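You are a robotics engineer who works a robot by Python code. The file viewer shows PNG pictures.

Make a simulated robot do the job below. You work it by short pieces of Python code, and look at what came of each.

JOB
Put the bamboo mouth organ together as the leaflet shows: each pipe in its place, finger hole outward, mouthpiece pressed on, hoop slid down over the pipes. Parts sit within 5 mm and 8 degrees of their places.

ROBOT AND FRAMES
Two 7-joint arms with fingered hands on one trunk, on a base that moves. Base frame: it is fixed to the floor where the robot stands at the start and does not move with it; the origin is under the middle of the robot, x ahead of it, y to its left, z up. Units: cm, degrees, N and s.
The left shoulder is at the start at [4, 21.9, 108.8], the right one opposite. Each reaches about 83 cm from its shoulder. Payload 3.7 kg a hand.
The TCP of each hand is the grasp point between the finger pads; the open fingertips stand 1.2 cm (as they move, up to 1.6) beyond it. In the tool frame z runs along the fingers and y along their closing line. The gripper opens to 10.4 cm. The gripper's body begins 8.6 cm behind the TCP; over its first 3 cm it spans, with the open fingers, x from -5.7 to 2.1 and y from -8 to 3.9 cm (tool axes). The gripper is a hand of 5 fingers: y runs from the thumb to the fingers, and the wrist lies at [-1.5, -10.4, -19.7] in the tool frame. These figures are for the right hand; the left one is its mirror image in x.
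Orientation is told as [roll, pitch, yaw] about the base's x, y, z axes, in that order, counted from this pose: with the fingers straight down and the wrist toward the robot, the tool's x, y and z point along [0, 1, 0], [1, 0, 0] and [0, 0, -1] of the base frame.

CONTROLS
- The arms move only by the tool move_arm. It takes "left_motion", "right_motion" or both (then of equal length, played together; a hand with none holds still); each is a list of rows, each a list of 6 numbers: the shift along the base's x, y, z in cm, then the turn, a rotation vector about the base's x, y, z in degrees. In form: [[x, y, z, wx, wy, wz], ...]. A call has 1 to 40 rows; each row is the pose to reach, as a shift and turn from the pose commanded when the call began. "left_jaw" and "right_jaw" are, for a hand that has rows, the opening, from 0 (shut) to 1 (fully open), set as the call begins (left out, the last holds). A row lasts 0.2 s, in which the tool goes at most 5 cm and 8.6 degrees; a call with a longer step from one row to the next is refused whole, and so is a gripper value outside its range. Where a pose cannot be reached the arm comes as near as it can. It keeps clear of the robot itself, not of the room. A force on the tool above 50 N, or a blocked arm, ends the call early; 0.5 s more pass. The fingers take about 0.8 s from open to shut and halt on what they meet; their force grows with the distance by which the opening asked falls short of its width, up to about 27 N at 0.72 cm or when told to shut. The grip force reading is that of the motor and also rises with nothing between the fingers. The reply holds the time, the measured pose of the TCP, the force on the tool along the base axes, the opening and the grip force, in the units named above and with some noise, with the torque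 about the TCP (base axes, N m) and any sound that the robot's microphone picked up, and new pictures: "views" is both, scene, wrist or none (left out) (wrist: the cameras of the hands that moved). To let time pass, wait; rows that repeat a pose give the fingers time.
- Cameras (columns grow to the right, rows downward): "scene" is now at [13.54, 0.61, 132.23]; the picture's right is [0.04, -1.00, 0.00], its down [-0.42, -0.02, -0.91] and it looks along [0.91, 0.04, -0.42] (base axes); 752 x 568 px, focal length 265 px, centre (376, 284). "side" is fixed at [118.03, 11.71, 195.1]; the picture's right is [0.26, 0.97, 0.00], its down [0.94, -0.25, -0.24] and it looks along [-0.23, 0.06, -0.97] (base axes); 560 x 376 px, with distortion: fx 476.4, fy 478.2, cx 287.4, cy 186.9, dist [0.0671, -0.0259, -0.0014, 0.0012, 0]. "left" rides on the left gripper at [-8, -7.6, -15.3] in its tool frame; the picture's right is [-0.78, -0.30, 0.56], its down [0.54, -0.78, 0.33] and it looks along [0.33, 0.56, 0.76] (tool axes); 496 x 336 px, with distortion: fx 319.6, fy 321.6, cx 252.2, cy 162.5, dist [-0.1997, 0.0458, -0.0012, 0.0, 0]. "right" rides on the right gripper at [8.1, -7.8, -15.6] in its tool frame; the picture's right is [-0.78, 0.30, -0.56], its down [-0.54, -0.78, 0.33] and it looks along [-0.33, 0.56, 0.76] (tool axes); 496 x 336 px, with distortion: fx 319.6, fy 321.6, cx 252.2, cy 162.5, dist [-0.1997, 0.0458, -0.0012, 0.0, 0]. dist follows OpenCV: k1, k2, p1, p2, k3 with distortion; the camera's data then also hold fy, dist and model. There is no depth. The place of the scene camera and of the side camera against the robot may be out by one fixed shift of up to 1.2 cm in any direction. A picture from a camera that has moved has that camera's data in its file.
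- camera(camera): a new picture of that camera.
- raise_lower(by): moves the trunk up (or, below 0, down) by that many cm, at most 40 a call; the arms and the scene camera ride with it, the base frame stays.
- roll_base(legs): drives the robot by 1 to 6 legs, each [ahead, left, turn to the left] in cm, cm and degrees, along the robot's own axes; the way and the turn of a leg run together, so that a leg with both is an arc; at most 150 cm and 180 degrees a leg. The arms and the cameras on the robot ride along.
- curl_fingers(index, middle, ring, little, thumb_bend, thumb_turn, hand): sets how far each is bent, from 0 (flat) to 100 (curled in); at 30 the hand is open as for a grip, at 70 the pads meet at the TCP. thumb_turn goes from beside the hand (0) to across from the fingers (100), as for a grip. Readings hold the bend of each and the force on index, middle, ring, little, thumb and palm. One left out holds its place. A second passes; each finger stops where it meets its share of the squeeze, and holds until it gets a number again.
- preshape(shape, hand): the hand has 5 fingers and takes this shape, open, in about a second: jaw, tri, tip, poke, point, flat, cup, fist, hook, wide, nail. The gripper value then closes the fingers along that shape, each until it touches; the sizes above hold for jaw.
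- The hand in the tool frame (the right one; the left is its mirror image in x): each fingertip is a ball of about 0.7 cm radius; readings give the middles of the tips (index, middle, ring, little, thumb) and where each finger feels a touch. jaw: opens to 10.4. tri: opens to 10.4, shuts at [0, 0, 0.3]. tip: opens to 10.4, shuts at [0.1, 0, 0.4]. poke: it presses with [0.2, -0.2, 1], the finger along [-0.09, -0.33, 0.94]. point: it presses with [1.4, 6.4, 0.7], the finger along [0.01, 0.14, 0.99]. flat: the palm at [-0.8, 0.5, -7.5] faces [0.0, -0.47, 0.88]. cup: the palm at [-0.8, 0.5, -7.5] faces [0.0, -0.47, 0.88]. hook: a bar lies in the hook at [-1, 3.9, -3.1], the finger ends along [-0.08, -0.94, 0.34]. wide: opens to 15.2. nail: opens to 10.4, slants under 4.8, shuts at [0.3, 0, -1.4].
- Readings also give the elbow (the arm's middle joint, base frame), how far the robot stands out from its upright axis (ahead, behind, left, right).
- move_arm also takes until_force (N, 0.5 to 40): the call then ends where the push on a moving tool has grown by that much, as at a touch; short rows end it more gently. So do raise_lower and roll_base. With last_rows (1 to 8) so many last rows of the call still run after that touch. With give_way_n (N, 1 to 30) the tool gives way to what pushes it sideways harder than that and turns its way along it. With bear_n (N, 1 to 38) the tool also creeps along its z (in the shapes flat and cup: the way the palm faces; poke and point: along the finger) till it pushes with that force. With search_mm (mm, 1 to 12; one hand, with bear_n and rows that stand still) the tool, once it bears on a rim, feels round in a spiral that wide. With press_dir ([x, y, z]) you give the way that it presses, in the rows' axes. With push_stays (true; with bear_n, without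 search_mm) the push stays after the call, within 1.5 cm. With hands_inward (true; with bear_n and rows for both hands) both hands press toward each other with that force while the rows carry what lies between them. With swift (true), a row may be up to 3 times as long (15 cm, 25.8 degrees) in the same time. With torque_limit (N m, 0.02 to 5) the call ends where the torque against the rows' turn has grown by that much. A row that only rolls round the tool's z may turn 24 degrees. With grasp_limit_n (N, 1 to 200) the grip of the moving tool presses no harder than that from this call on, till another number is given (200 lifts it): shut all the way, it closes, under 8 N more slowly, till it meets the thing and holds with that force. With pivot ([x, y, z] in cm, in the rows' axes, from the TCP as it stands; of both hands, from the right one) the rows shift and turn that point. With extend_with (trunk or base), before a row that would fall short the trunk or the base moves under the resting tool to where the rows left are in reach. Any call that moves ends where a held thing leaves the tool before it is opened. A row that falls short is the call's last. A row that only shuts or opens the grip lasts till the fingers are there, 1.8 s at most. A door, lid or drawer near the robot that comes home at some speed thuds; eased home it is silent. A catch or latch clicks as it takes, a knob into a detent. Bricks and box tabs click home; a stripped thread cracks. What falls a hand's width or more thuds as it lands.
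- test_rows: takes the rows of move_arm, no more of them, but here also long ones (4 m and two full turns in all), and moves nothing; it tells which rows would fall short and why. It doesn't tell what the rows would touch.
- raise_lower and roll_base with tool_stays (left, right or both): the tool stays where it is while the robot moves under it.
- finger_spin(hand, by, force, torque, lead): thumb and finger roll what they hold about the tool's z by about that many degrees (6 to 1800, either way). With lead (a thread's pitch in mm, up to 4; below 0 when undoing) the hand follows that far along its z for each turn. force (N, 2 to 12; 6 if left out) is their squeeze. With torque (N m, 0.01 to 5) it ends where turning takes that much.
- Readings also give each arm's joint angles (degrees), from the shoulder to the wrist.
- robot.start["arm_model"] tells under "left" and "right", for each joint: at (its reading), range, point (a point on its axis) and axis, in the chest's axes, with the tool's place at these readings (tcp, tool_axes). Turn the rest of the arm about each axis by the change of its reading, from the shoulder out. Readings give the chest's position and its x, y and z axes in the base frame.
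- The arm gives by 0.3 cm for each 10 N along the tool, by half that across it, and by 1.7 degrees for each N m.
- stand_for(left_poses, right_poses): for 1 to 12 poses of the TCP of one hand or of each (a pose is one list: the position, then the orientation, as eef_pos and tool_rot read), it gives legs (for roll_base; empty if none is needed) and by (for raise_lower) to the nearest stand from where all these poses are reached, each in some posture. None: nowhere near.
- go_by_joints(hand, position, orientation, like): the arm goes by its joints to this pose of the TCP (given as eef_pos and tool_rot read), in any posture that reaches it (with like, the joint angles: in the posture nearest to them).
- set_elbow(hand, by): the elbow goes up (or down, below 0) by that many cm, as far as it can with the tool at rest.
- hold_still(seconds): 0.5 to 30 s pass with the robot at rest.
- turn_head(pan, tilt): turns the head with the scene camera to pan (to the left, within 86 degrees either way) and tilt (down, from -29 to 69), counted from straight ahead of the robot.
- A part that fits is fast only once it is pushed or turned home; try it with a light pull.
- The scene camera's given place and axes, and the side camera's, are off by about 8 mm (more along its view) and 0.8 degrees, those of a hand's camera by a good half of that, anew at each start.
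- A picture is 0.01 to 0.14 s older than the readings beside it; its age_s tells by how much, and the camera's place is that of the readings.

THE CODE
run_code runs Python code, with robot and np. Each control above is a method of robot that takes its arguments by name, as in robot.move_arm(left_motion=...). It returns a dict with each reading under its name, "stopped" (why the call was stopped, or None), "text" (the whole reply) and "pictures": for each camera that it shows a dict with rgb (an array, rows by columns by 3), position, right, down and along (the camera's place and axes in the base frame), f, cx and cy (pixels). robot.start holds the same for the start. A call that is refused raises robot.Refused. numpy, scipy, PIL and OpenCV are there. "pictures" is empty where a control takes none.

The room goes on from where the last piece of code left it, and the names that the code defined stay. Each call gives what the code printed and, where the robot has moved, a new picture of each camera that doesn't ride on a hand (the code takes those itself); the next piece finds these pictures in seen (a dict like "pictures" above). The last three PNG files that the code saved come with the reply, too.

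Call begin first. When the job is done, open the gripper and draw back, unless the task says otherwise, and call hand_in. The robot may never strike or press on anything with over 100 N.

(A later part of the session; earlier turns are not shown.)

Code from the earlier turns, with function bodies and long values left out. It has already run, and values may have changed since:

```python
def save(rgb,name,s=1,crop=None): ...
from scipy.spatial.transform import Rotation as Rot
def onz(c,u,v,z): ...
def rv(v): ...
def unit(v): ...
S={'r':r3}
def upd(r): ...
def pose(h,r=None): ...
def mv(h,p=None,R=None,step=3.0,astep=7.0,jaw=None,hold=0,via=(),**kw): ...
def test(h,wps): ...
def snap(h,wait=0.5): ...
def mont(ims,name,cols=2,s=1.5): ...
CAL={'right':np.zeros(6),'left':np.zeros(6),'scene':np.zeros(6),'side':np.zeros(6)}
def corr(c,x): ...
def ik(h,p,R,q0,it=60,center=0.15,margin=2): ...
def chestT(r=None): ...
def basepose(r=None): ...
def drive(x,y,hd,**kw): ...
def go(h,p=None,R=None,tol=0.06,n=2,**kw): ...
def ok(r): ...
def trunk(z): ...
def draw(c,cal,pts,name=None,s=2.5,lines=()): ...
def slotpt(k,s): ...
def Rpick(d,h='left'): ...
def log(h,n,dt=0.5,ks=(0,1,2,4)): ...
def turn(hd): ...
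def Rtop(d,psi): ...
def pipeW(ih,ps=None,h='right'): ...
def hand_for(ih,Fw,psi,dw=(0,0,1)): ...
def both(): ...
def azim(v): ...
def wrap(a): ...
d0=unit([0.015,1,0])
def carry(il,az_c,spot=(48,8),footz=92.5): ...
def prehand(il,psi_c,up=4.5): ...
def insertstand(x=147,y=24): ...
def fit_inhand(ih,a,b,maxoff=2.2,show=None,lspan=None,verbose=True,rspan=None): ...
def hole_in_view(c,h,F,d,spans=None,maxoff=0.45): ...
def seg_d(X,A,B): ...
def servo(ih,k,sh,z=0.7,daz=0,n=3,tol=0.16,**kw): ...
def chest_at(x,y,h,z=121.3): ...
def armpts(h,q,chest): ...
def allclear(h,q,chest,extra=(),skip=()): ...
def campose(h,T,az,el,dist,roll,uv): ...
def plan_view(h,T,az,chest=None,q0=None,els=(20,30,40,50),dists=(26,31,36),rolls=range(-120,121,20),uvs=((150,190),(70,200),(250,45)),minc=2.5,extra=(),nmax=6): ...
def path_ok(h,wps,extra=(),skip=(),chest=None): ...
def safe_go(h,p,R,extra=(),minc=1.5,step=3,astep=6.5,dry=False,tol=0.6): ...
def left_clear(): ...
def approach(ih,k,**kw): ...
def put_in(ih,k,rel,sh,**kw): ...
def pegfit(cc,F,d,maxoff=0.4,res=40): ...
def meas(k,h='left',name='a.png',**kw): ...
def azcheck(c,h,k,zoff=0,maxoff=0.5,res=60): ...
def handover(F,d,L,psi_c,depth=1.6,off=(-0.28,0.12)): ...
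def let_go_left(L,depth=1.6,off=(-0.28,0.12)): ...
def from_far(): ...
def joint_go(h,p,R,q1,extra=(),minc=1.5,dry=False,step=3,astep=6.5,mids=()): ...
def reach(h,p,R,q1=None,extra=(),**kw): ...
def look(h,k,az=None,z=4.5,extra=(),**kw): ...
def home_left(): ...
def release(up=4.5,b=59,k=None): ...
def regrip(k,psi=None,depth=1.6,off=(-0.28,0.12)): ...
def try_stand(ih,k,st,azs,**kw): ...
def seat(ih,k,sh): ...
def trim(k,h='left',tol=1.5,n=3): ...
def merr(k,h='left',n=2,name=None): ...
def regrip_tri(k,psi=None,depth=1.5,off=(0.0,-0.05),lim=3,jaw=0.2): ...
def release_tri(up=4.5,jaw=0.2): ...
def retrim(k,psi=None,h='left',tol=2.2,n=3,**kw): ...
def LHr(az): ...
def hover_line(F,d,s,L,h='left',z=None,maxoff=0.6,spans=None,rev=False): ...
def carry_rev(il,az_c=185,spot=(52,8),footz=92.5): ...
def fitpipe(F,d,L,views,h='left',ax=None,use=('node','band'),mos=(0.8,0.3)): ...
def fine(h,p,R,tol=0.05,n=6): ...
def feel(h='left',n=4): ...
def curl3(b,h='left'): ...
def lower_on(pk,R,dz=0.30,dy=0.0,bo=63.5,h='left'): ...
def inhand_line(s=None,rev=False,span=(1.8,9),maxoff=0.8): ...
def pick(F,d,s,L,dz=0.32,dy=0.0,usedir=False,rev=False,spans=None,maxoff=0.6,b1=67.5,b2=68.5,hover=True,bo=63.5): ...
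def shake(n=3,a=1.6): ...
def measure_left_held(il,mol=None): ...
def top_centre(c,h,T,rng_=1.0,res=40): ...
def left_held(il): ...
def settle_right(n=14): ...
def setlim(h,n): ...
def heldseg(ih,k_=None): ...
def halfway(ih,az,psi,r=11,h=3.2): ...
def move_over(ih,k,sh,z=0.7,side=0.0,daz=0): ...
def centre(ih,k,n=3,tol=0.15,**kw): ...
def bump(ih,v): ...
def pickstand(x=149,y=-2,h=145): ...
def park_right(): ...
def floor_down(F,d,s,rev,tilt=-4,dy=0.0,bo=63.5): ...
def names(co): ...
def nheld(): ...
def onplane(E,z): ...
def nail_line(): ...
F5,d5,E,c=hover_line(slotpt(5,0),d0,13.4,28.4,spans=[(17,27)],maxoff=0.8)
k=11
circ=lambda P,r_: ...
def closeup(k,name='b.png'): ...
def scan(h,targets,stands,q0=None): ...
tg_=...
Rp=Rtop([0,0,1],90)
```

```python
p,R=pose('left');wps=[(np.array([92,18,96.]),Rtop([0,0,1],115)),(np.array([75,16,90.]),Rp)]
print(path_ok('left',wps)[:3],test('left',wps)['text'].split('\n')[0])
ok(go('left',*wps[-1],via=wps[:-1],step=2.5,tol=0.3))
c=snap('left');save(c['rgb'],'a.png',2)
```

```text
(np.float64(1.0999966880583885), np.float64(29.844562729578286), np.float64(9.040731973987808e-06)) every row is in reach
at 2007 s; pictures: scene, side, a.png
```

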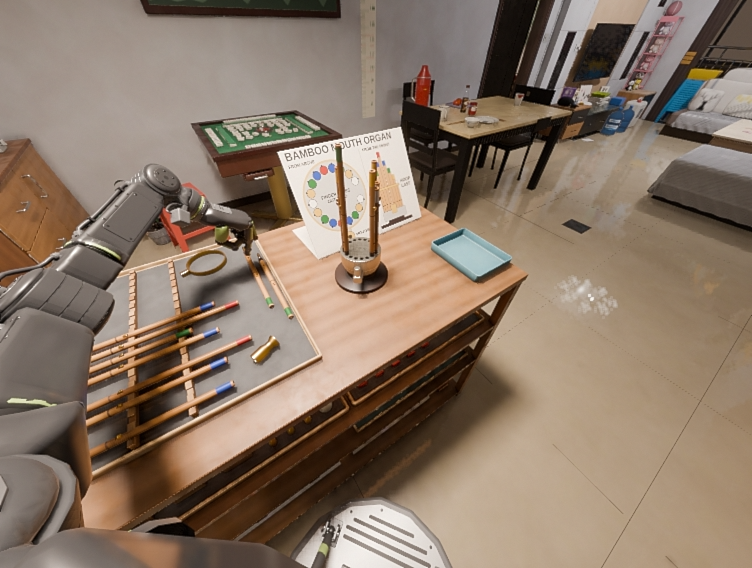

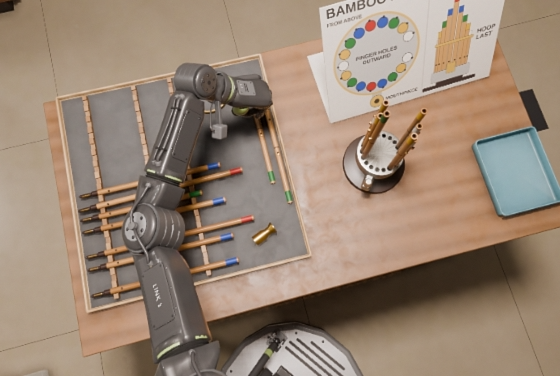

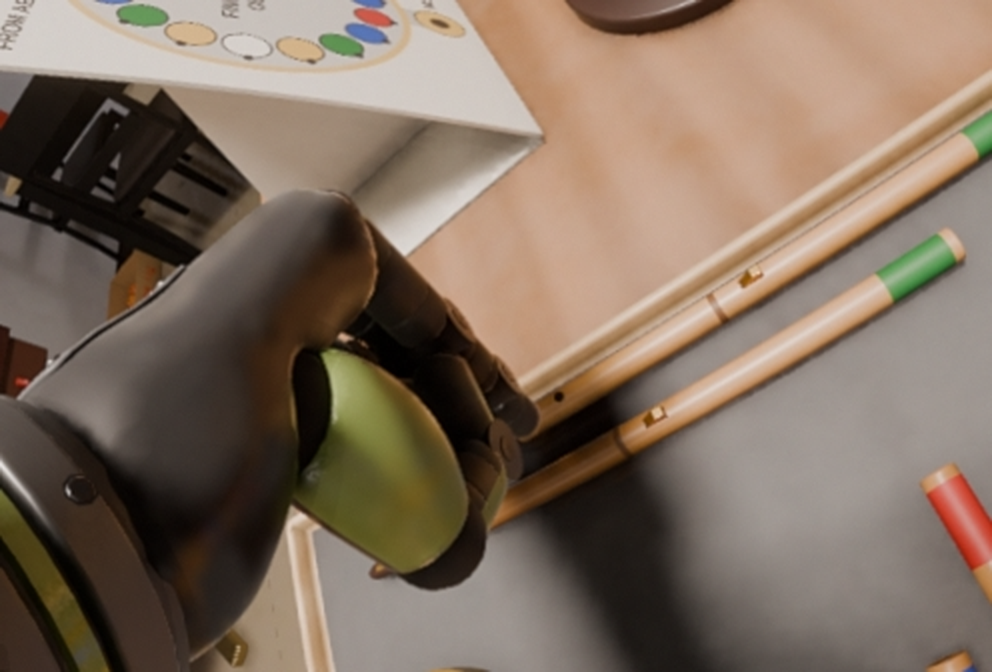

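```python
cc=corr(c,CAL['left'])
Ta=onz(cc,953/2,245/2,83.3);Fa=onz(cc,374/2,572/2,83.3);da=unit(Ta-Fa);Fa=Ta-28.4*da
Nb=onz(cc,718/2,310/2,83.3);Tb=onz(cc,975/2,140/2,83.3);db=unit(Tb-Nb);Fb=Nb-14.3*db
Fa,da,E,_=hover_line(Fa,da,13.3,28.4,spans=[(16.8,27)]);Fb,db,E,_=hover_line(Fb,db,8,28.4,spans=[(8.5,14),(17,24)])
print(Fa,da,Fb,db,'gap at Ga COM',(Fb+db*((Fa+13.3*da-Fb)@db))-(Fa+13.3*da))
print('rim top',onz(cc,700/2,272/2,84.3),onz(cc,900/2,142/2,84.3),'hoop',onz(cc,455/2,669/2,83.7))
```

```text
hover: lateral [0.06 0.08] w [0.59 0.61] axial 0.11 {'band': 0.13} dir [ 1.   -0.02  0.  ]
hover: lateral [0.19 0.01] w [0.56 0.58] axial 0.03 {'node': 0.0, 'band': 0.21} dir [ 1.   -0.02  0.  ]
[61.82 16.38 83.3 ] [ 1.   -0.02  0.  ] [67.48 19.15 83.3 ] [ 1.   -0.02  0.  ] gap at Ga COM [0.05 2.86 0.  ]
rim top [81.98 20.04 84.3 ] [90.87 19.86 84.3 ] hoop [65.48 10.63 83.7 ]
at 2008 s; pictures: scene, side
```

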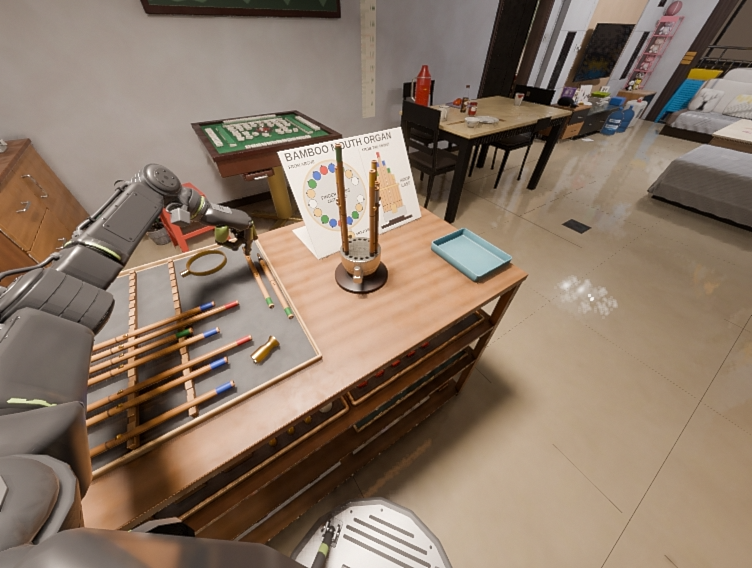

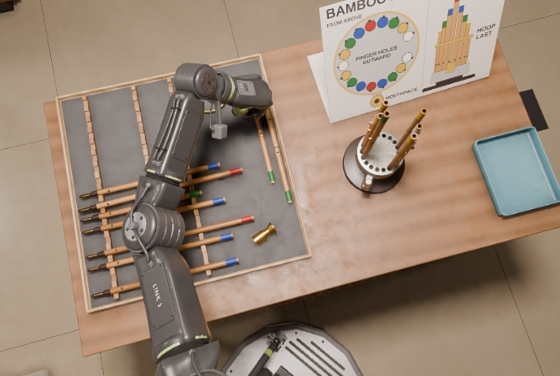

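```python
tip=np.array(S['r']['left_fingertips'][0]);P_=Fa+13.6*da+[0,1.45,0.25];t0=P_-Rp@tip
ok(go('left',t0+[0,0,2.0],Rp,tol=0.08))
r=mv('left',t0,Rp,step=0.3,until_force=2.5,hold=1);print(pose('left')[0]-t0,r['left_finger forces'])
a=snap('left')
if not r['stopped']:
    r=mv('left',t0+[0,-2.9,0],Rp,step=0.3,until_force=3,hold=1);print(pose('left')[0]-t0,r['left_finger forces'])
p,R=pose('left');ok(mv('left',p+[0,0.3,4],Rp,step=1));b=snap('left')
mont([a['rgb'],b['rgb']],'a.png',2,1.6)
```

```text
[0.2  0.19 0.08] [0.1, 0.1, 0.0, 0.1, 0.0, 0.1]
[-0.1  -3.09 -0.05] [0.1, 0.0, 0.1, 0.0, 0.1, 0.0]
at 2016 s; pictures: scene, side, a.png
```

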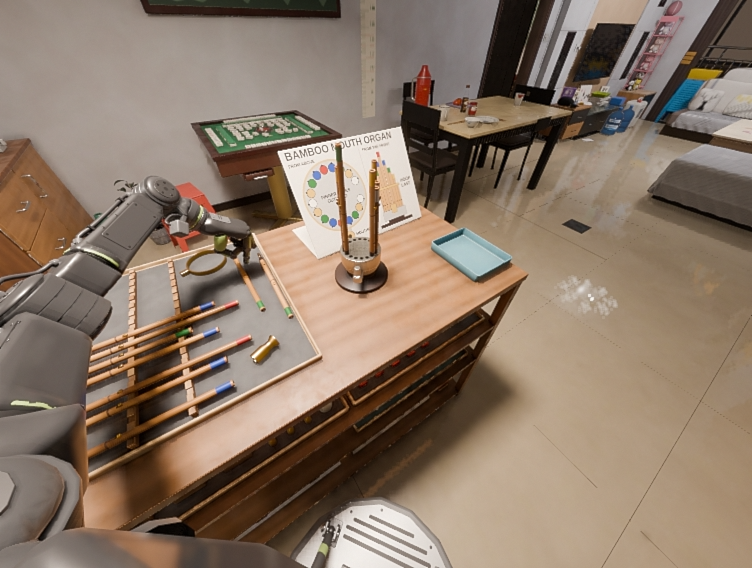

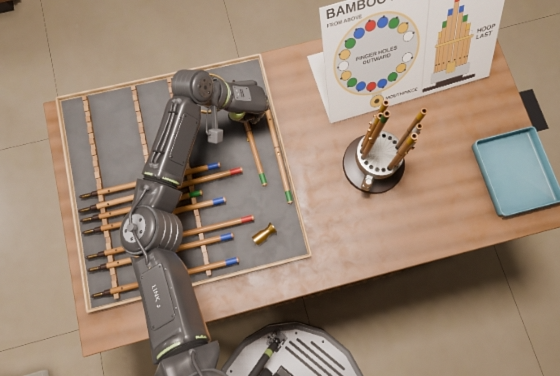

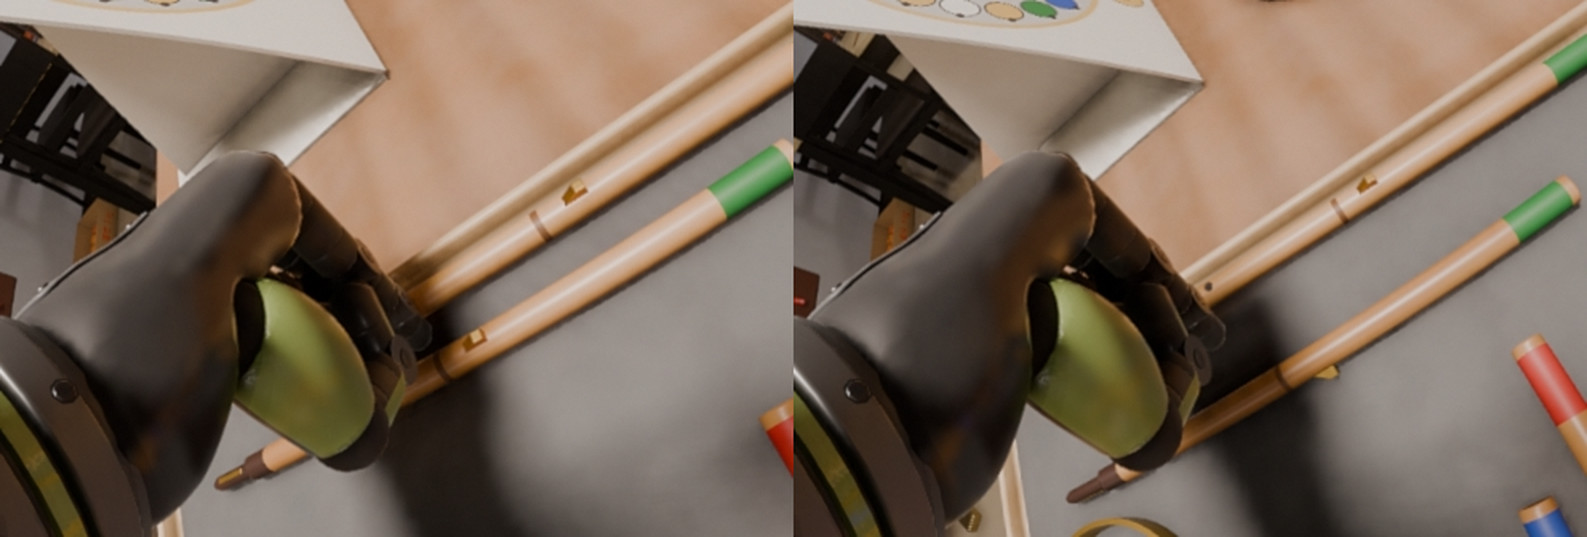

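```python
Fa=Fa+[0,-3.0,0];Fa,da,E,_=hover_line(Fa,da,13.3,28.4,spans=[(16.8,27)],maxoff=1.0);print(Fa,da)
def poke_push(P_,v,R_,up=2.2):
    tip=np.array(S['r']['left_fingertips'][0]);t0=P_-R_@tip
    ok(go('left',t0+[0,0,up],R_,tol=0.08))
    r=mv('left',t0,R_,step=0.3,until_force=2.5,hold=1)
    if r['stopped']: raise RuntimeError('touch')
    r=mv('left',t0+np.array(v),R_,step=0.2,until_force=3,hold=1);print(pose('left')[0]-t0)
    p,R=pose('left');ok(mv('left',p-0.25*unit(np.array(v,float))+[0,0,up],R_,step=0.8))
C_=Fa+13.6*da
poke_push(C_+[0,1.65,0.25],[0,-0.35-0.8,0],Rp)
Fa=Fa+[0,-0.8,0];Fa,da,E,a=hover_line(Fa,da,13.3,28.4,spans=[(16.8,27)],maxoff=0.8);print(Fa,da)
C_=Fa+13.3*da
poke_push(C_+[0,-1.75,0.25],[0,0.42+1.65,0],Rp)
Fa=Fa+[0,1.65,0];Fa,da,E,b=hover_line(Fa,da,13.3,28.4,spans=[(16.8,27)],maxoff=0.8);print(Fa,da)
mont([a['rgb'],b['rgb']],'a.png',2,1.6)
```

```text
hover: lateral [0.33 0.84] w [0.61 0.6 ] axial 0.01 {'band': 0.04} dir [1.   0.04 0.  ]
[61.85 12.85 83.3 ] [1.   0.04 0.  ]
[-0.03 -1.22  0.06]
hover: lateral [0.04 0.12] w [0.61 0.6 ] axial -0.04 {'band': 0.0} dir [1.   0.04 0.  ]
[61.82 11.94 83.3 ] [1.   0.04 0.  ]
[ 0.11  1.89 -0.05]
hover: lateral [0.71 0.66] w [0.57 0.58] axial 0.01 {'band': 0.05} dir [1.   0.04 0.  ]
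[61.79 14.53 83.3 ] [1.   0.04 0.  ]
at 2032 s; pictures: scene, side, a.png
```

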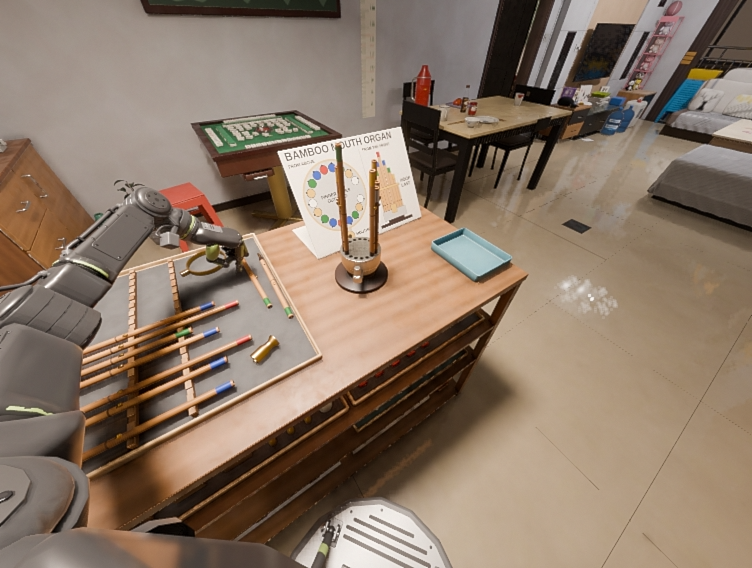

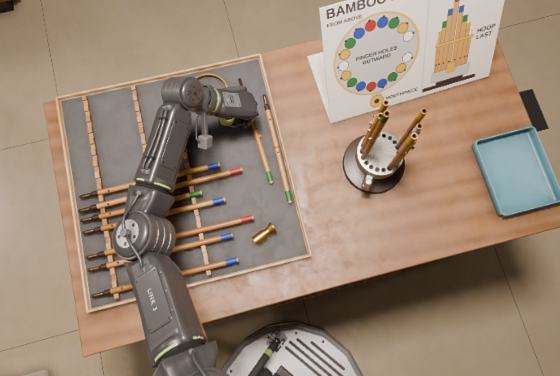

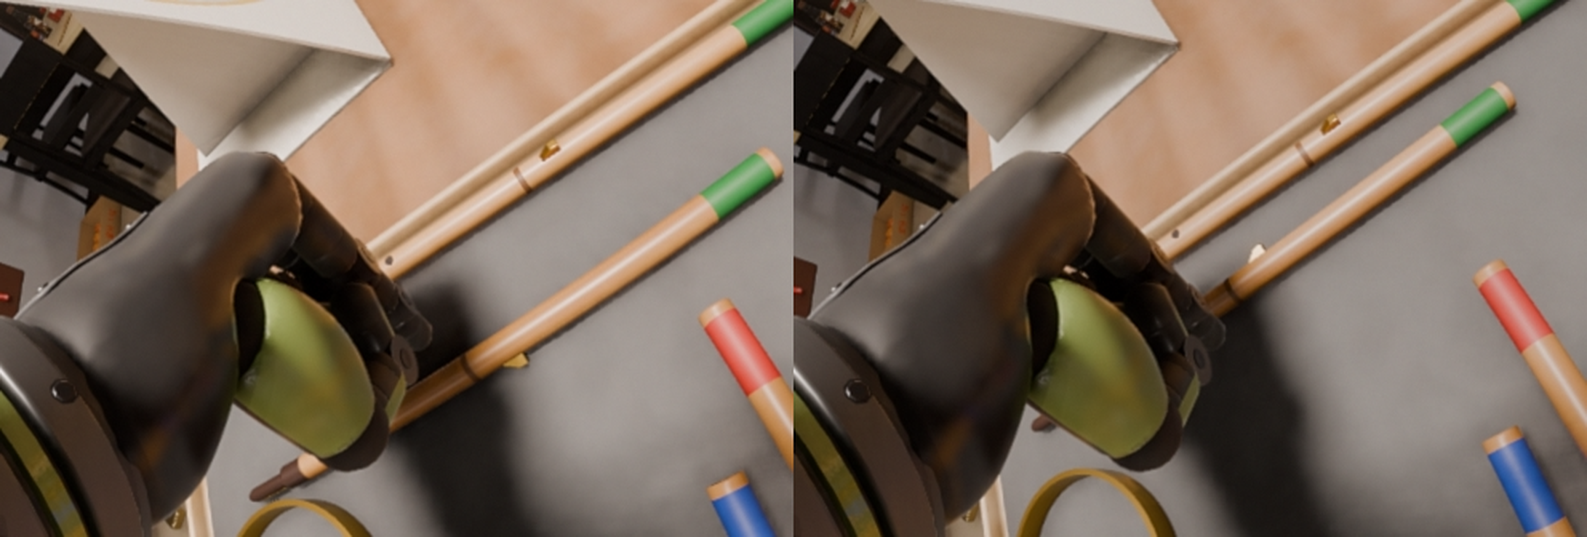

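```python
C_=Fa+14.0*da
poke_push(C_+[0,1.7,0.25],[0,-0.4-2.2,0],Rp)
Fa=Fa+[0,-2.2,0];Fa,da,E,a=hover_line(Fa,da,13.3,28.4,spans=[(16.8,27)],maxoff=1.0);print(Fa,da,Fa+13.3*da)
p,R=pose('left');ok(mv('left',p+[0,0,3],Rp))
upd(robot.preshape(shape='nail',hand='left'));upd(robot.move_arm(left_motion=[[0,0,0,0,0,0]]*5,left_jaw=0.2));print(S['r']['left_fingertips'])
b=snap('left')
mont([a['rgb'],b['rgb']],'a.png',2,1.6)
```

```text
[-0.15 -2.61  0.11]
hover: lateral [0.04 0.07] w [0.61 0.6 ] axial 0.02 {'band': 0.05} dir [1.   0.04 0.  ]
[61.81 12.33 83.3 ] [1.   0.04 0.  ] [75.1  12.87 83.3 ]
[[-0.25, 1.69, -1.28], [0.95, -0.47, -4.7], [2.44, -0.67, -5.56], [3.61, -0.76, -6.26], [-0.26, -1.9, -1.46]]
at 2046 s; pictures: scene, side, a.png
```

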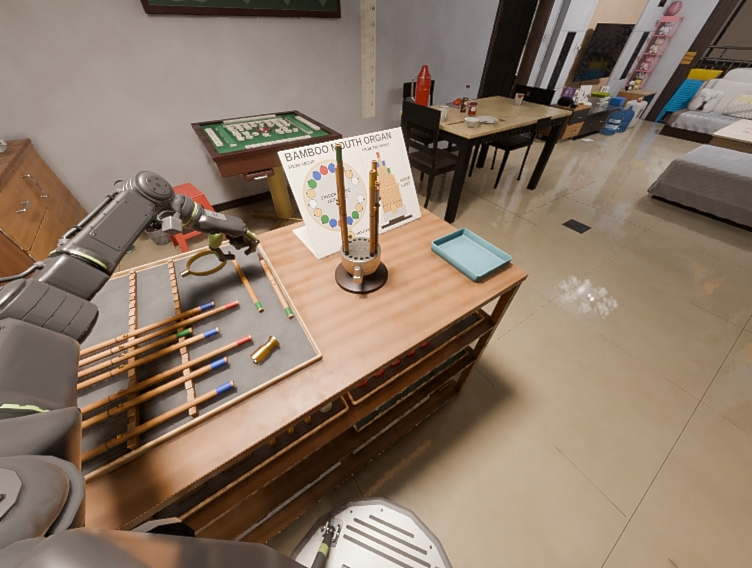

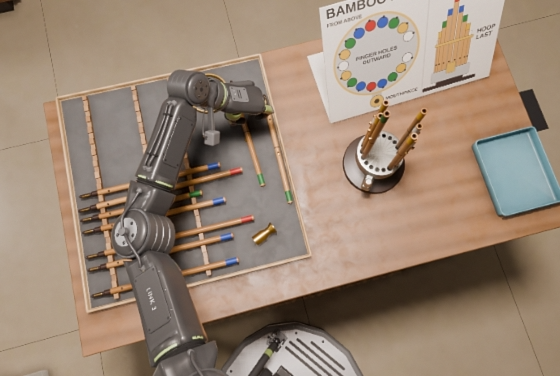

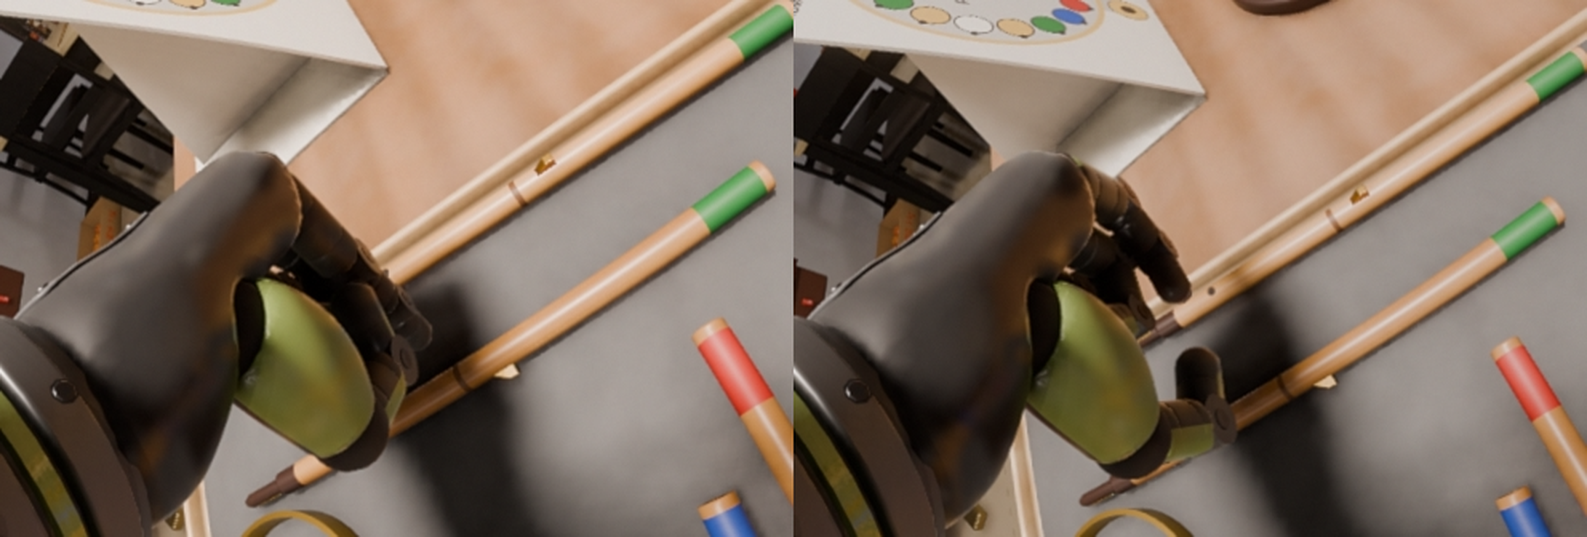

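```python
Rn=nail_pick(Fa,da,13.5,28.4,1,spans=[(16.8,25)])
```

```text
hover: lateral [-0.1  -0.12] w [0.6  0.61] axial 0.05 {'band': 0.09} dir [1.   0.04 0.  ]
STOPPED stopped in row 6 (left hand): the force on the tool changed by as much as was asked; the commanded pose now lies on the row's line, as far along as the tool got
[-0.11  0.19  0.04]
2053.8 ff [1.4, 0.0, 0.0, 0.0, 0.0, 0.1] b [72, 93, 95, 96, 50, 100] tips [[1.77, -1.41], [-1.82, -1.56]] touch [[-0.62, 1.43, -0.65], None] g 0.2 o 2.08
2056.8 ff [6.8, 0.1, 0.0, 0.1, 4.8, 0.0] b [75, 100, 100, 100, 50, 100] tips [[1.02, -1.38], [-1.34, -1.52]] touch [[-0.35, 0.81, -1.24], [-0.25, -0.74, -1.51]] g 5.4 o 0.82
2058.4 ff [4.0, 0.1, 0.1, 0.0, 4.0, 0.0] b [74, 100, 100, 100, 50, 100] tips [[1.0, -1.36], [-1.34, -1.52]] touch [[-0.34, 0.53, -1.45], [-0.27, -0.72, -1.39]] g 5.3 o 0.76
2058.9 ff [4.0, 0.0, 0.0, 0.0, 4.0, 0.0] b [74, 100, 100, 100, 50, 100] tips [[1.0, -1.36], [-1.34, -1.52]] touch [[-0.28, 0.46, -1.53], [-0.27, -0.68, -1.41]] g 5.5 o 0.76
(np.float64(0.33200000000000096), np.float64(0.10500000000000076)) [0.62 0.62]
at 2059 s; pictures: scene, side, a.png
```

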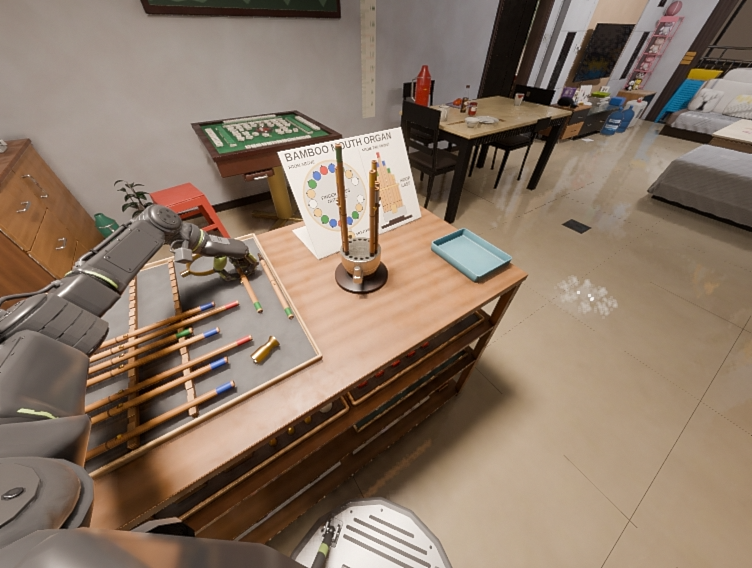

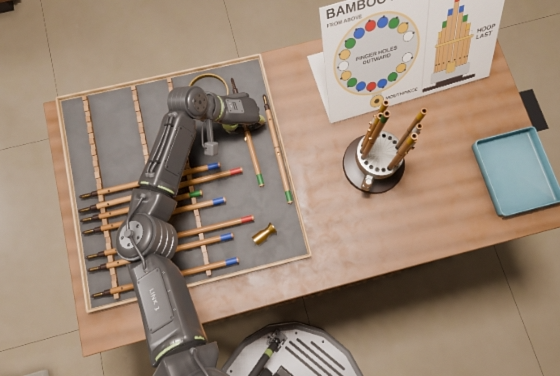

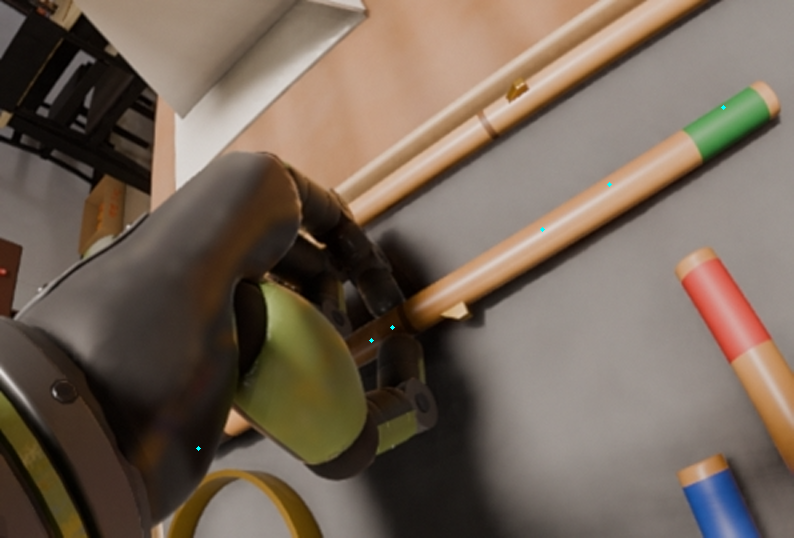

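```python
def nail_to_slot(Rn,ks,s=13.5,zc=87.0):
    p,R=pose('left');ok(mv('left',p+[0,0,2],Rn,step=0.6));c,E=nail_line()
    assert abs(E['off'][0])<0.8 and nheld()
    Rt=Rpick(d0);tg=slotpt(ks,s)+[0.05,0,0.05]-Rt@np.array([-0.2,-0.1,-1.55])
    up=np.array([p[0],p[1],zc]);Rm=rv(Rot.from_matrix(Rt@Rn.T).as_rotvec(degrees=True)/2)@Rn
    wps=[(up,Rn),(np.array([76,-2,zc]),Rm),(np.array([tg[0],tg[1]+1,zc-0.5]),Rt),(tg+[0,0,2.2],Rt)]
    t=test('left',wps+[(tg,Rt)])['text'].split('\n')[0];print(t);assert t.startswith('every')
    ok(mv('left',*wps[-1],via=wps[:-1],step=1.3,astep=4));log('left',1,ks=(0,4))
    c,E=nail_line();assert abs(E['off'][0])<0.8 and nheld()
    nail_lower(tg,Rt,z0=0.8,z1=-0.5,fmax=0.6)
    a=snap('left');draw(a,CAL['left'],[],'a.png',1.8,lines=[[slotpt(ks,s_) for s_ in range(0,34,2)]])
    return Rt
Rt=nail_to_slot(Rn,5)
```

```text
in hand [ 0.05 -0.17] [0.6  0.62]
every row is in reach
2068.2 ff [4.0, 0.1, 0.0, 0.1, 4.0, 0.1] b [75, 100, 100, 100, 50, 100] tips [[1.09, -1.38], [-1.35, -1.45]] touch [[-0.44, 0.54, -1.28], [-0.2, -0.83, -1.45]] g 4.6 o 0.75
in hand [0.73 0.12] [0.61 0.62]
0.8 [0.22 0.04 0.76] [0.05, 0.33, -0.08] 4.0 4.1 [1.09, -1.38] [-1.35, -1.45]
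0.6 [-0.1  -0.05  0.67] [-0.37, -0.3, -0.28] 4.0 4.0 [1.09, -1.38] [-1.34, -1.46]
0.4 [0.07 0.06 0.46] [0.01, 0.11, -0.04] 3.9 3.9 [1.09, -1.38] [-1.34, -1.46]
0.2 [-0.17  0.15  0.33] [-0.47, 0.38, 1.78] 4.9 4.5 [1.09, -1.38] [-1.43, -1.54]
at 2075 s; pictures: scene, side, a.png
```

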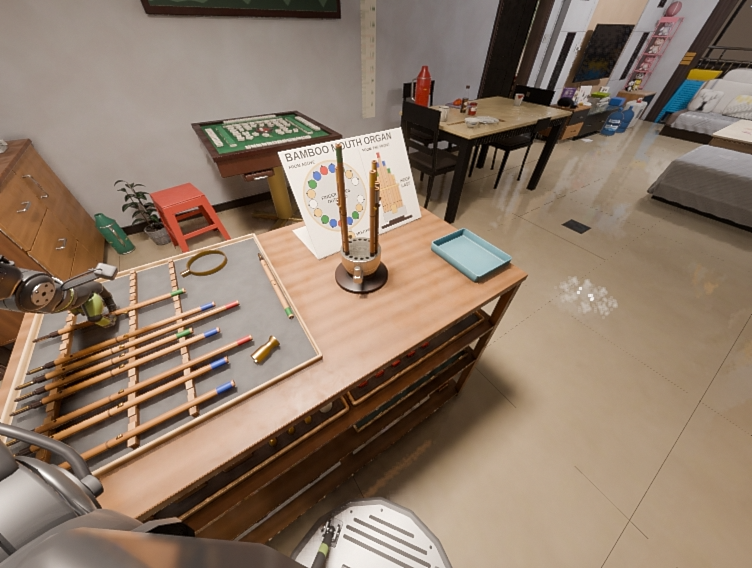

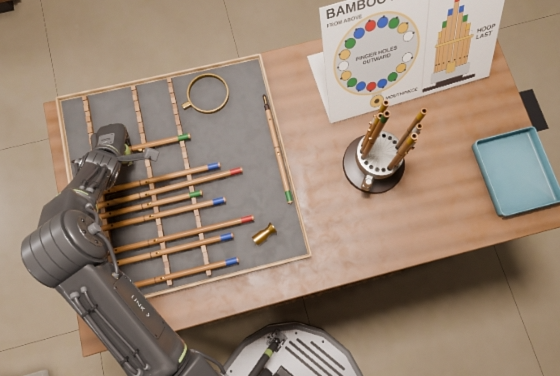

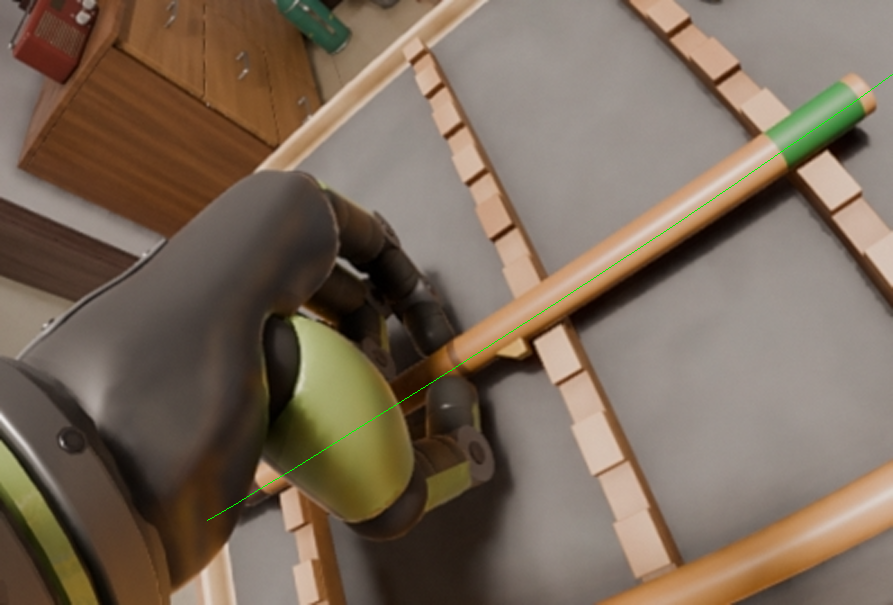

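```python
nail_release(Rt)
p,R=pose('left');ok(mv('left',p+[6,0,8],R))
upd(robot.preshape(shape='tri',hand='left'));upd(robot.move_arm(left_motion=[[0,0,0,0,0,0]]*4,left_jaw=0.2,grasp_limit_n=5));curl3(63.5)
trunk(121.3);print(pose('left')[0])
turn(144);drive(149.7,-2,144);print(basepose(),pose('left')[0])
L=28.4
ok(go('left',slotpt(5,13.6)+[2,0,9],Rpick(d0),tol=0.5))
il=pick(slotpt(5,0),d0,13.5,L,spans=[(17,26)])
shake(2)
```

```text
2078.1 ff [0.1, 0.1, 0.1, 0.0, 0.0, 0.1] b [72, 93, 95, 96, 50, 100] tips [[1.69, -1.39], [-1.7, -1.43]] touch [None, None] g 0.0 o 1.88
[ 79.27 -16.02 100.76]
[149.47  -1.79 143.8 ] [ 88.2  -42.99 100.68]
hover: lateral [0.02 0.  ] w [0.64 0.64] axial 0.0 {'band': 0.04} dir [0.02 1.   0.  ]
at [-0.01 -0.08  0.22] [0.0, 0.0, 0.1, 0.1, 0.0, 0.0]
  t 2110.2 z 84.76 Fz 0.57 ff [1.4 1.5 2.7] tipz [0.36 0.39 0.4 ] touchz [0.42 0.41 0.39] dz [ 0.06  0.02 -0.01] y [ 0.54  0.53 -0.67] b [67.0, 66.0, 67.0]
  t 2112.1 z 84.77 Fz 0.80 ff [2.3 2.  4.8] tipz [0.53 0.57 0.22] touchz [0.43 0.41 0.4 ] dz [-0.1  -0.16  0.18] y [ 0.62  0.64 -0.68] b [66.0, 66.0, 68.0]
  t 2114.5 z 85.24 Fz -0.31 ff [2.3 2.2 4.5] tipz [0.53 0.51 0.22] touchz [0.4  0.45 0.42] dz [-0.13 -0.06  0.2 ] y [ 0.62  0.57 -0.61] b [66.0, 66.0, 68.0]
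offset at grip 0.30 along [-0.    0.89 -0.45] slope -1.0 deg w [0.63 0.62]
None
  t 2118.4 z 85.23 Fz -0.22 ff [2.3 2.2 4.4] tipz [0.53 0.51 0.22] touchz [0.39 0.45 0.4 ] dz [-0.14 -0.07  0.18] y [ 0.6   0.58 -0.64] b [66.0, 66.0, 68.0]
offset at grip 0.18 along [ 0.    0.89 -0.45] slope -1.0 deg w [0.64 0.62]
at 2119 s; pictures: scene, side, a.png
```

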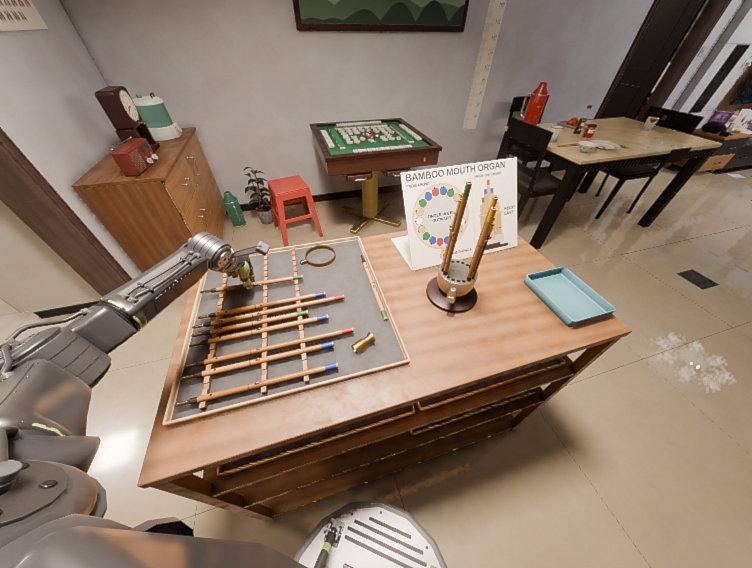

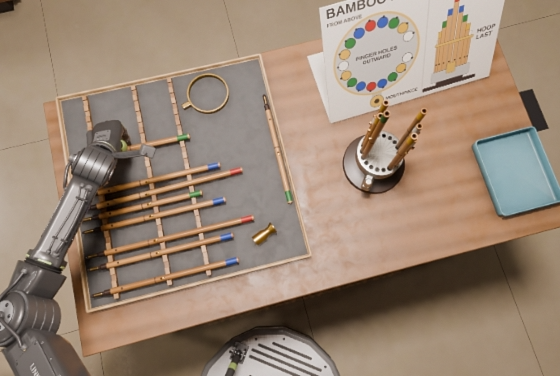

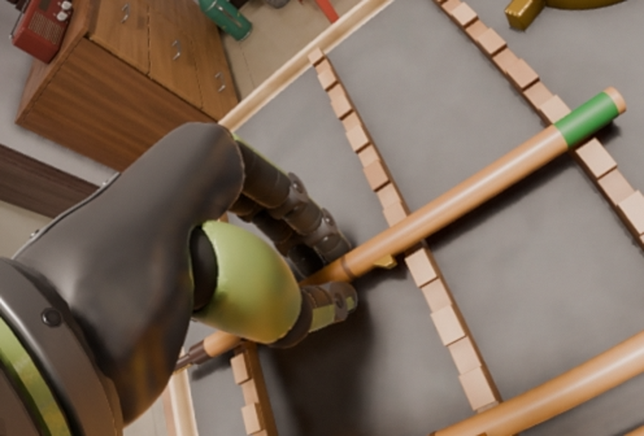

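```python
print(S['r']['left_elbow'],S['r']['left_joint angles'])
carry(il,125);psi_c=-20
F,d=prehand(il,psi_c)
```

```text
[109.26, -32.5, 107.61] [32.1, 59.2, -30.3, 71.2, 41.2, -56.9, 40.5]
  t 2132.2 z 105.86 Fz -0.18 ff [2.2 2.2 4.4] tipz [0.53 0.48 0.22] touchz [0.33 0.46 0.42] dz [-0.2  -0.02  0.2 ] y [ 0.56  0.65 -0.63] b [66.0, 66.0, 68.0]
[132.28, -19.42, 89.59] [-4.2, 5.0, -11.3, 129.6, 11.0, -34.6, 85.2]
top seen [0.06 0.41 0.  ] score 1.21 ax {'band': 0.1} in left tool [-15.01  -0.14   0.79]
at 2139 s; pictures: scene, side, a.png
```

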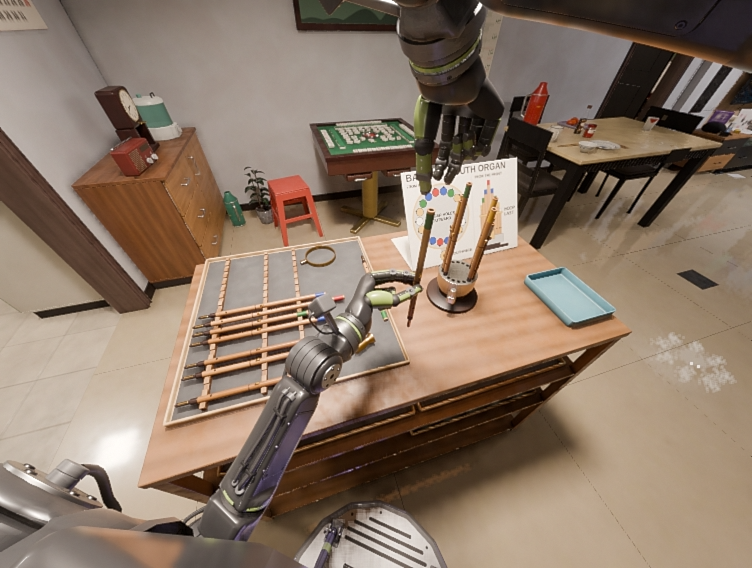

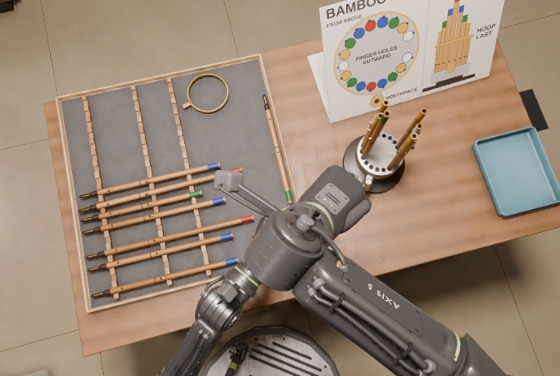

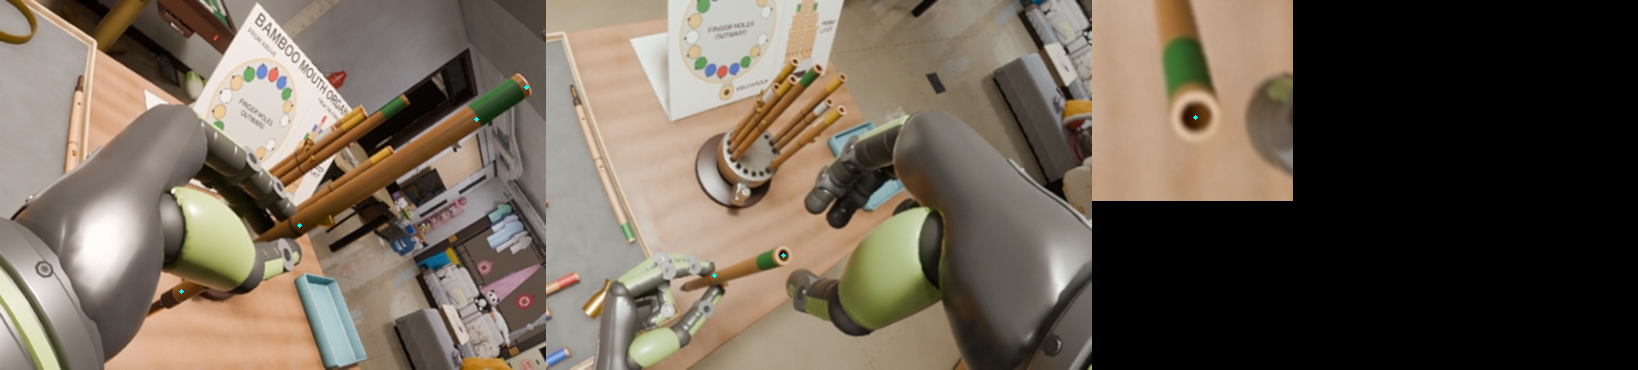

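```python
ih=handover(F,d,L,psi_c)
insertstand(147,24)
def find_measure(ih,delta,spots=((100,22,93.5),(95,15,93.5),(105,15,93.5)),psis=range(80,301,20),ths=(0,-20,20,-35,35)):
    o_,A_=chestT();out=[]
    for sp in spots:
        for psi in psis:
            p_,R_=hand_for(ih,sp,psi);q_,e_,mg_=ik('right',A_.T@(p_-o_),A_.T@R_,S['r']['right_joint angles'])
            if e_>0.1 or mg_<8 or min(allclear('right',q_,(o_,A_),(),()).values())<2: continue
            seg=[(np.array(sp),np.array(sp)+[0,0,ih['L']])]
            for th in ths:
                if not (200<(psi+delta+th)%360 or (psi+delta+th)%360<30): continue
                v=plan_view('left',np.array(sp)+[0,0,7],psi+delta+th,extra=seg,nmax=1,els=(10,25),dists=(24,),rolls=range(100,281,30),uvs=((160,170),(330,150)))
                if v: out.append((abs(th)*0.1-0.1*min(mg_,25)+v[0]['cost'],sp,psi,th,int(mg_),v[0]));break
    out.sort(key=lambda z:z[0])
    for z in out[:8]: print(round(z[0],1),z[1:5],{kk:z[5][kk] for kk in ('el','roll','uv')},int(z[5]['mg']),round(z[5]['c'],1))
    return out
fm=find_measure(ih,263)
```

```text
2149.1 ff [0.1, 5.2, 0.0, 0.1, 5.4, 0.0] b [69, 67, 100, 100, 68, 100] tips [[1.08, 0.43], [1.09, 0.36], [-0.92, 0.29]] touch [None, [-0.8, 0.72, 0.39], [-0.21, -0.32, 0.31]] g 5.3 o 0.47
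2152.4 ff [4.0, 3.8, 0.0, 0.1, 4.3, 0.0] b [69, 67, 100, 100, 68, 100] tips [[0.85, 0.39], [1.09, 0.38], [-0.93, 0.15]] touch [[0.01, 0.42, 0.47], [-0.83, 0.71, 0.49], [-0.14, -0.42, 0.27]] g 6.7 o 0.37
2156.6 ff [3.9, 3.8, 0.1, 0.1, 4.4, 0.0] b [69, 67, 100, 100, 68, 100] tips [[0.85, 0.39], [1.09, 0.38], [-0.93, 0.15]] touch [[0.03, 0.49, 0.46], [-0.77, 0.72, 0.44], [-0.22, -0.36, 0.35]] g 5.6 o 0.36
[ 147.31   23.67 -179.7 ]
2161.8 ff [4.0, 3.8, 0.0, 0.0, 4.4, 0.0] b [69, 67, 100, 100, 68, 100] tips [[0.85, 0.39], [1.09, 0.38], [-0.93, 0.15]] touch [[0.08, 0.52, 0.38], [-0.69, 0.71, 0.39], [-0.18, -0.34, 0.3]] g 5.7 o 0.33
28.1 ((105, 15, 93.5), 140, -20, 12) {'el': 25, 'roll': 280, 'uv': (330, 150)} 19 2.6
28.1 ((100, 22, 93.5), 120, 0, 8) {'el': 25, 'roll': 280, 'uv': (330, 150)} 14 2.6
29.4 ((100, 22, 93.5), 140, -20, 16) {'el': 25, 'roll': 280, 'uv': (330, 150)} 14 2.6
29.5 ((105, 15, 93.5), 160, -35, 19) {'el': 25, 'roll': 280, 'uv': (330, 150)} 19 2.6
30.2 ((95, 15, 93.5), 160, -35, 16) {'el': 25, 'roll': 280, 'uv': (330, 150)} 17 2.6
30.6 ((100, 22, 93.5), 160, -35, 22) {'el': 10, 'roll': 280, 'uv': (330, 150)} 13 2.9
30.7 ((105, 15, 93.5), 300, 20, 22) {'el': 25, 'roll': 190, 'uv': (160, 170)} 11 5.3
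31.4 ((100, 22, 93.5), 300, 20, 16) {'el': 25, 'roll': 190, 'uv': (160, 170)} 11 5.3
at 2162 s; pictures: scene, side
```

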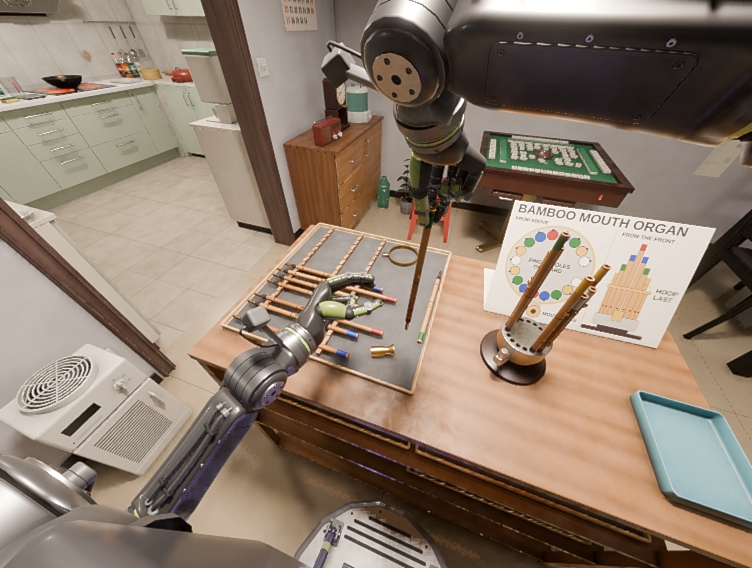

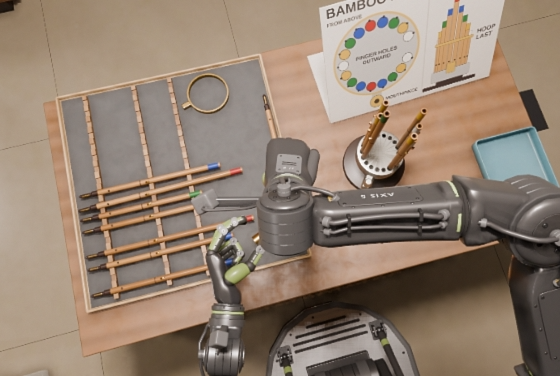

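```python
a,b=both();ih=fit_inhand(ih,a,b,maxoff=2.5)
def measure_gen(ih,sp,psi,az,**kw):
    sp=np.array(sp,float);p,R=hand_for(ih,sp,psi);seg=[(sp,sp+[0,0,ih['L']])]
    t=test('right',[(p,R)])['text'].split('\n')[0];assert t.startswith('every'),t
    ok(go('right',p,R,step=2,astep=4,tol=0.4));curl3(69)
    for x in plan_view('left',sp+[0,0,7],az,extra=seg,nmax=4,**kw):
        if reach('left',x['p'],x['R'],x['q'],seg): break
    else: raise RuntimeError('no view')
    return measure_here(ih)
def measure_here(ih,maxoff=1.0):
    a,b=both();ih=fit_inhand(ih,a,b,maxoff=maxoff,lspan=[(4.8,16)])
    F,d=pipeW(ih,b['tcp']);fh,E=hole_in_view(a,'left',F+ih['tl'],d)
    ih['u']=b['tcp'][1].T@fh['u'];ih['ref']=b
    print('hole az %.1f th %.0f s %.2f c %.2f delta %.1f'%(fh['az'],fh['th'],fh['s'],fh['c'],wrap(fh['az']-azim(b['tcp'][1][:,1]))))
    pts=[F+s_*d for s_ in (0,4.3,14.3)]
    im=draw(a,CAL['left'],[x_+ih['tl'] for x_ in pts]+[fh['P']],None,1.6)
    mont([im,draw(b,CAL['right'],pts,None,1.6)],'a.png',2,1)
    return ih
left_clear()
ih=measure_gen(ih,(100,22,93.5),135,17,els=(10,25),dists=(24,),rolls=(265,280,295),uvs=((330,150),))
```

```text
F [-0.93 -0.99 27.23] d [  2.4   4.9 -99.8] tl [-0.08 -0.23 -0.05] res [ 0.5 -0.3 -0.2  0.1  0.4 -0.1 -0.5  0.2 -1.2  2.4] LM [(14.3, -0.03), (4.3, 0.0), (14.3, 0.04), (4.3, -0.06)]
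joint path clearance -0.9 every row is in reach
joint path clearance -0.7 every row is in reach
joint path clearance -0.7 every row is in reach
joint path clearance -0.9 every row is in reach
joint path clearance -0.3 every row is in reach
joint path clearance -0.0 every row is in reach
joint path clearance -1.2 every row is in reach
joint path clearance 0.0 every row is in reach
joint path clearance -1.2 every row is in reach
joint path clearance 0.1 every row is in reach
joint path clearance 0.3 left hand would fall short: row 11 (row 11: the arm would meet the robot's body; short by 0.8 cm and 1.0 degrees; anothe
joint path clearance -1.1 every row is in reach
joint path clearance 0.2 every row is in reach
joint path clearance -1.1 every row is in reach
joint path clearance -0.7 left hand would fall short: row 12 (row 12: the arm would meet the robot's body; short by 1.9 cm and 1.0 degrees; anothe
joint path clearance -0.2 left hand would fall short: row 10 (row 10: the arm would meet the robot's body; short by 2.0 cm and 2.0 degrees; anothe
joint path clearance -0.9 left hand would fall short: row 10 (row 10: the arm would meet the robot's body; short by 0.8 cm and 1.0 degrees; anothe
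joint path clearance 0.0 left hand would fall short: row 10 (row 10: the arm would meet the robot's body; short by 1.2 cm and 1.0 degrees; anothe
joint path clearance -1.5 every row is in reach
joint path clearance -1.1 left hand would fall short: row 10 (row 10: the arm would meet the robot's body; short by 0.6 cm and 1.0 degrees; anothe
Traceback (most recent call last):
  File "code265", line 20, in <module>
    ih=measure_gen(ih,(100,22,93.5),135,17,els=(10,25),dists=(24,),rolls=(265,280,295),uvs=((330,150),))
  File "code265", line 8, in measure_gen
    else: raise RuntimeError('no view')
          ^^^^^^^^^^^^^^^^^^^^^^^^^^^^^
RuntimeError: no view
at 2168 s; pictures: scene, side
```

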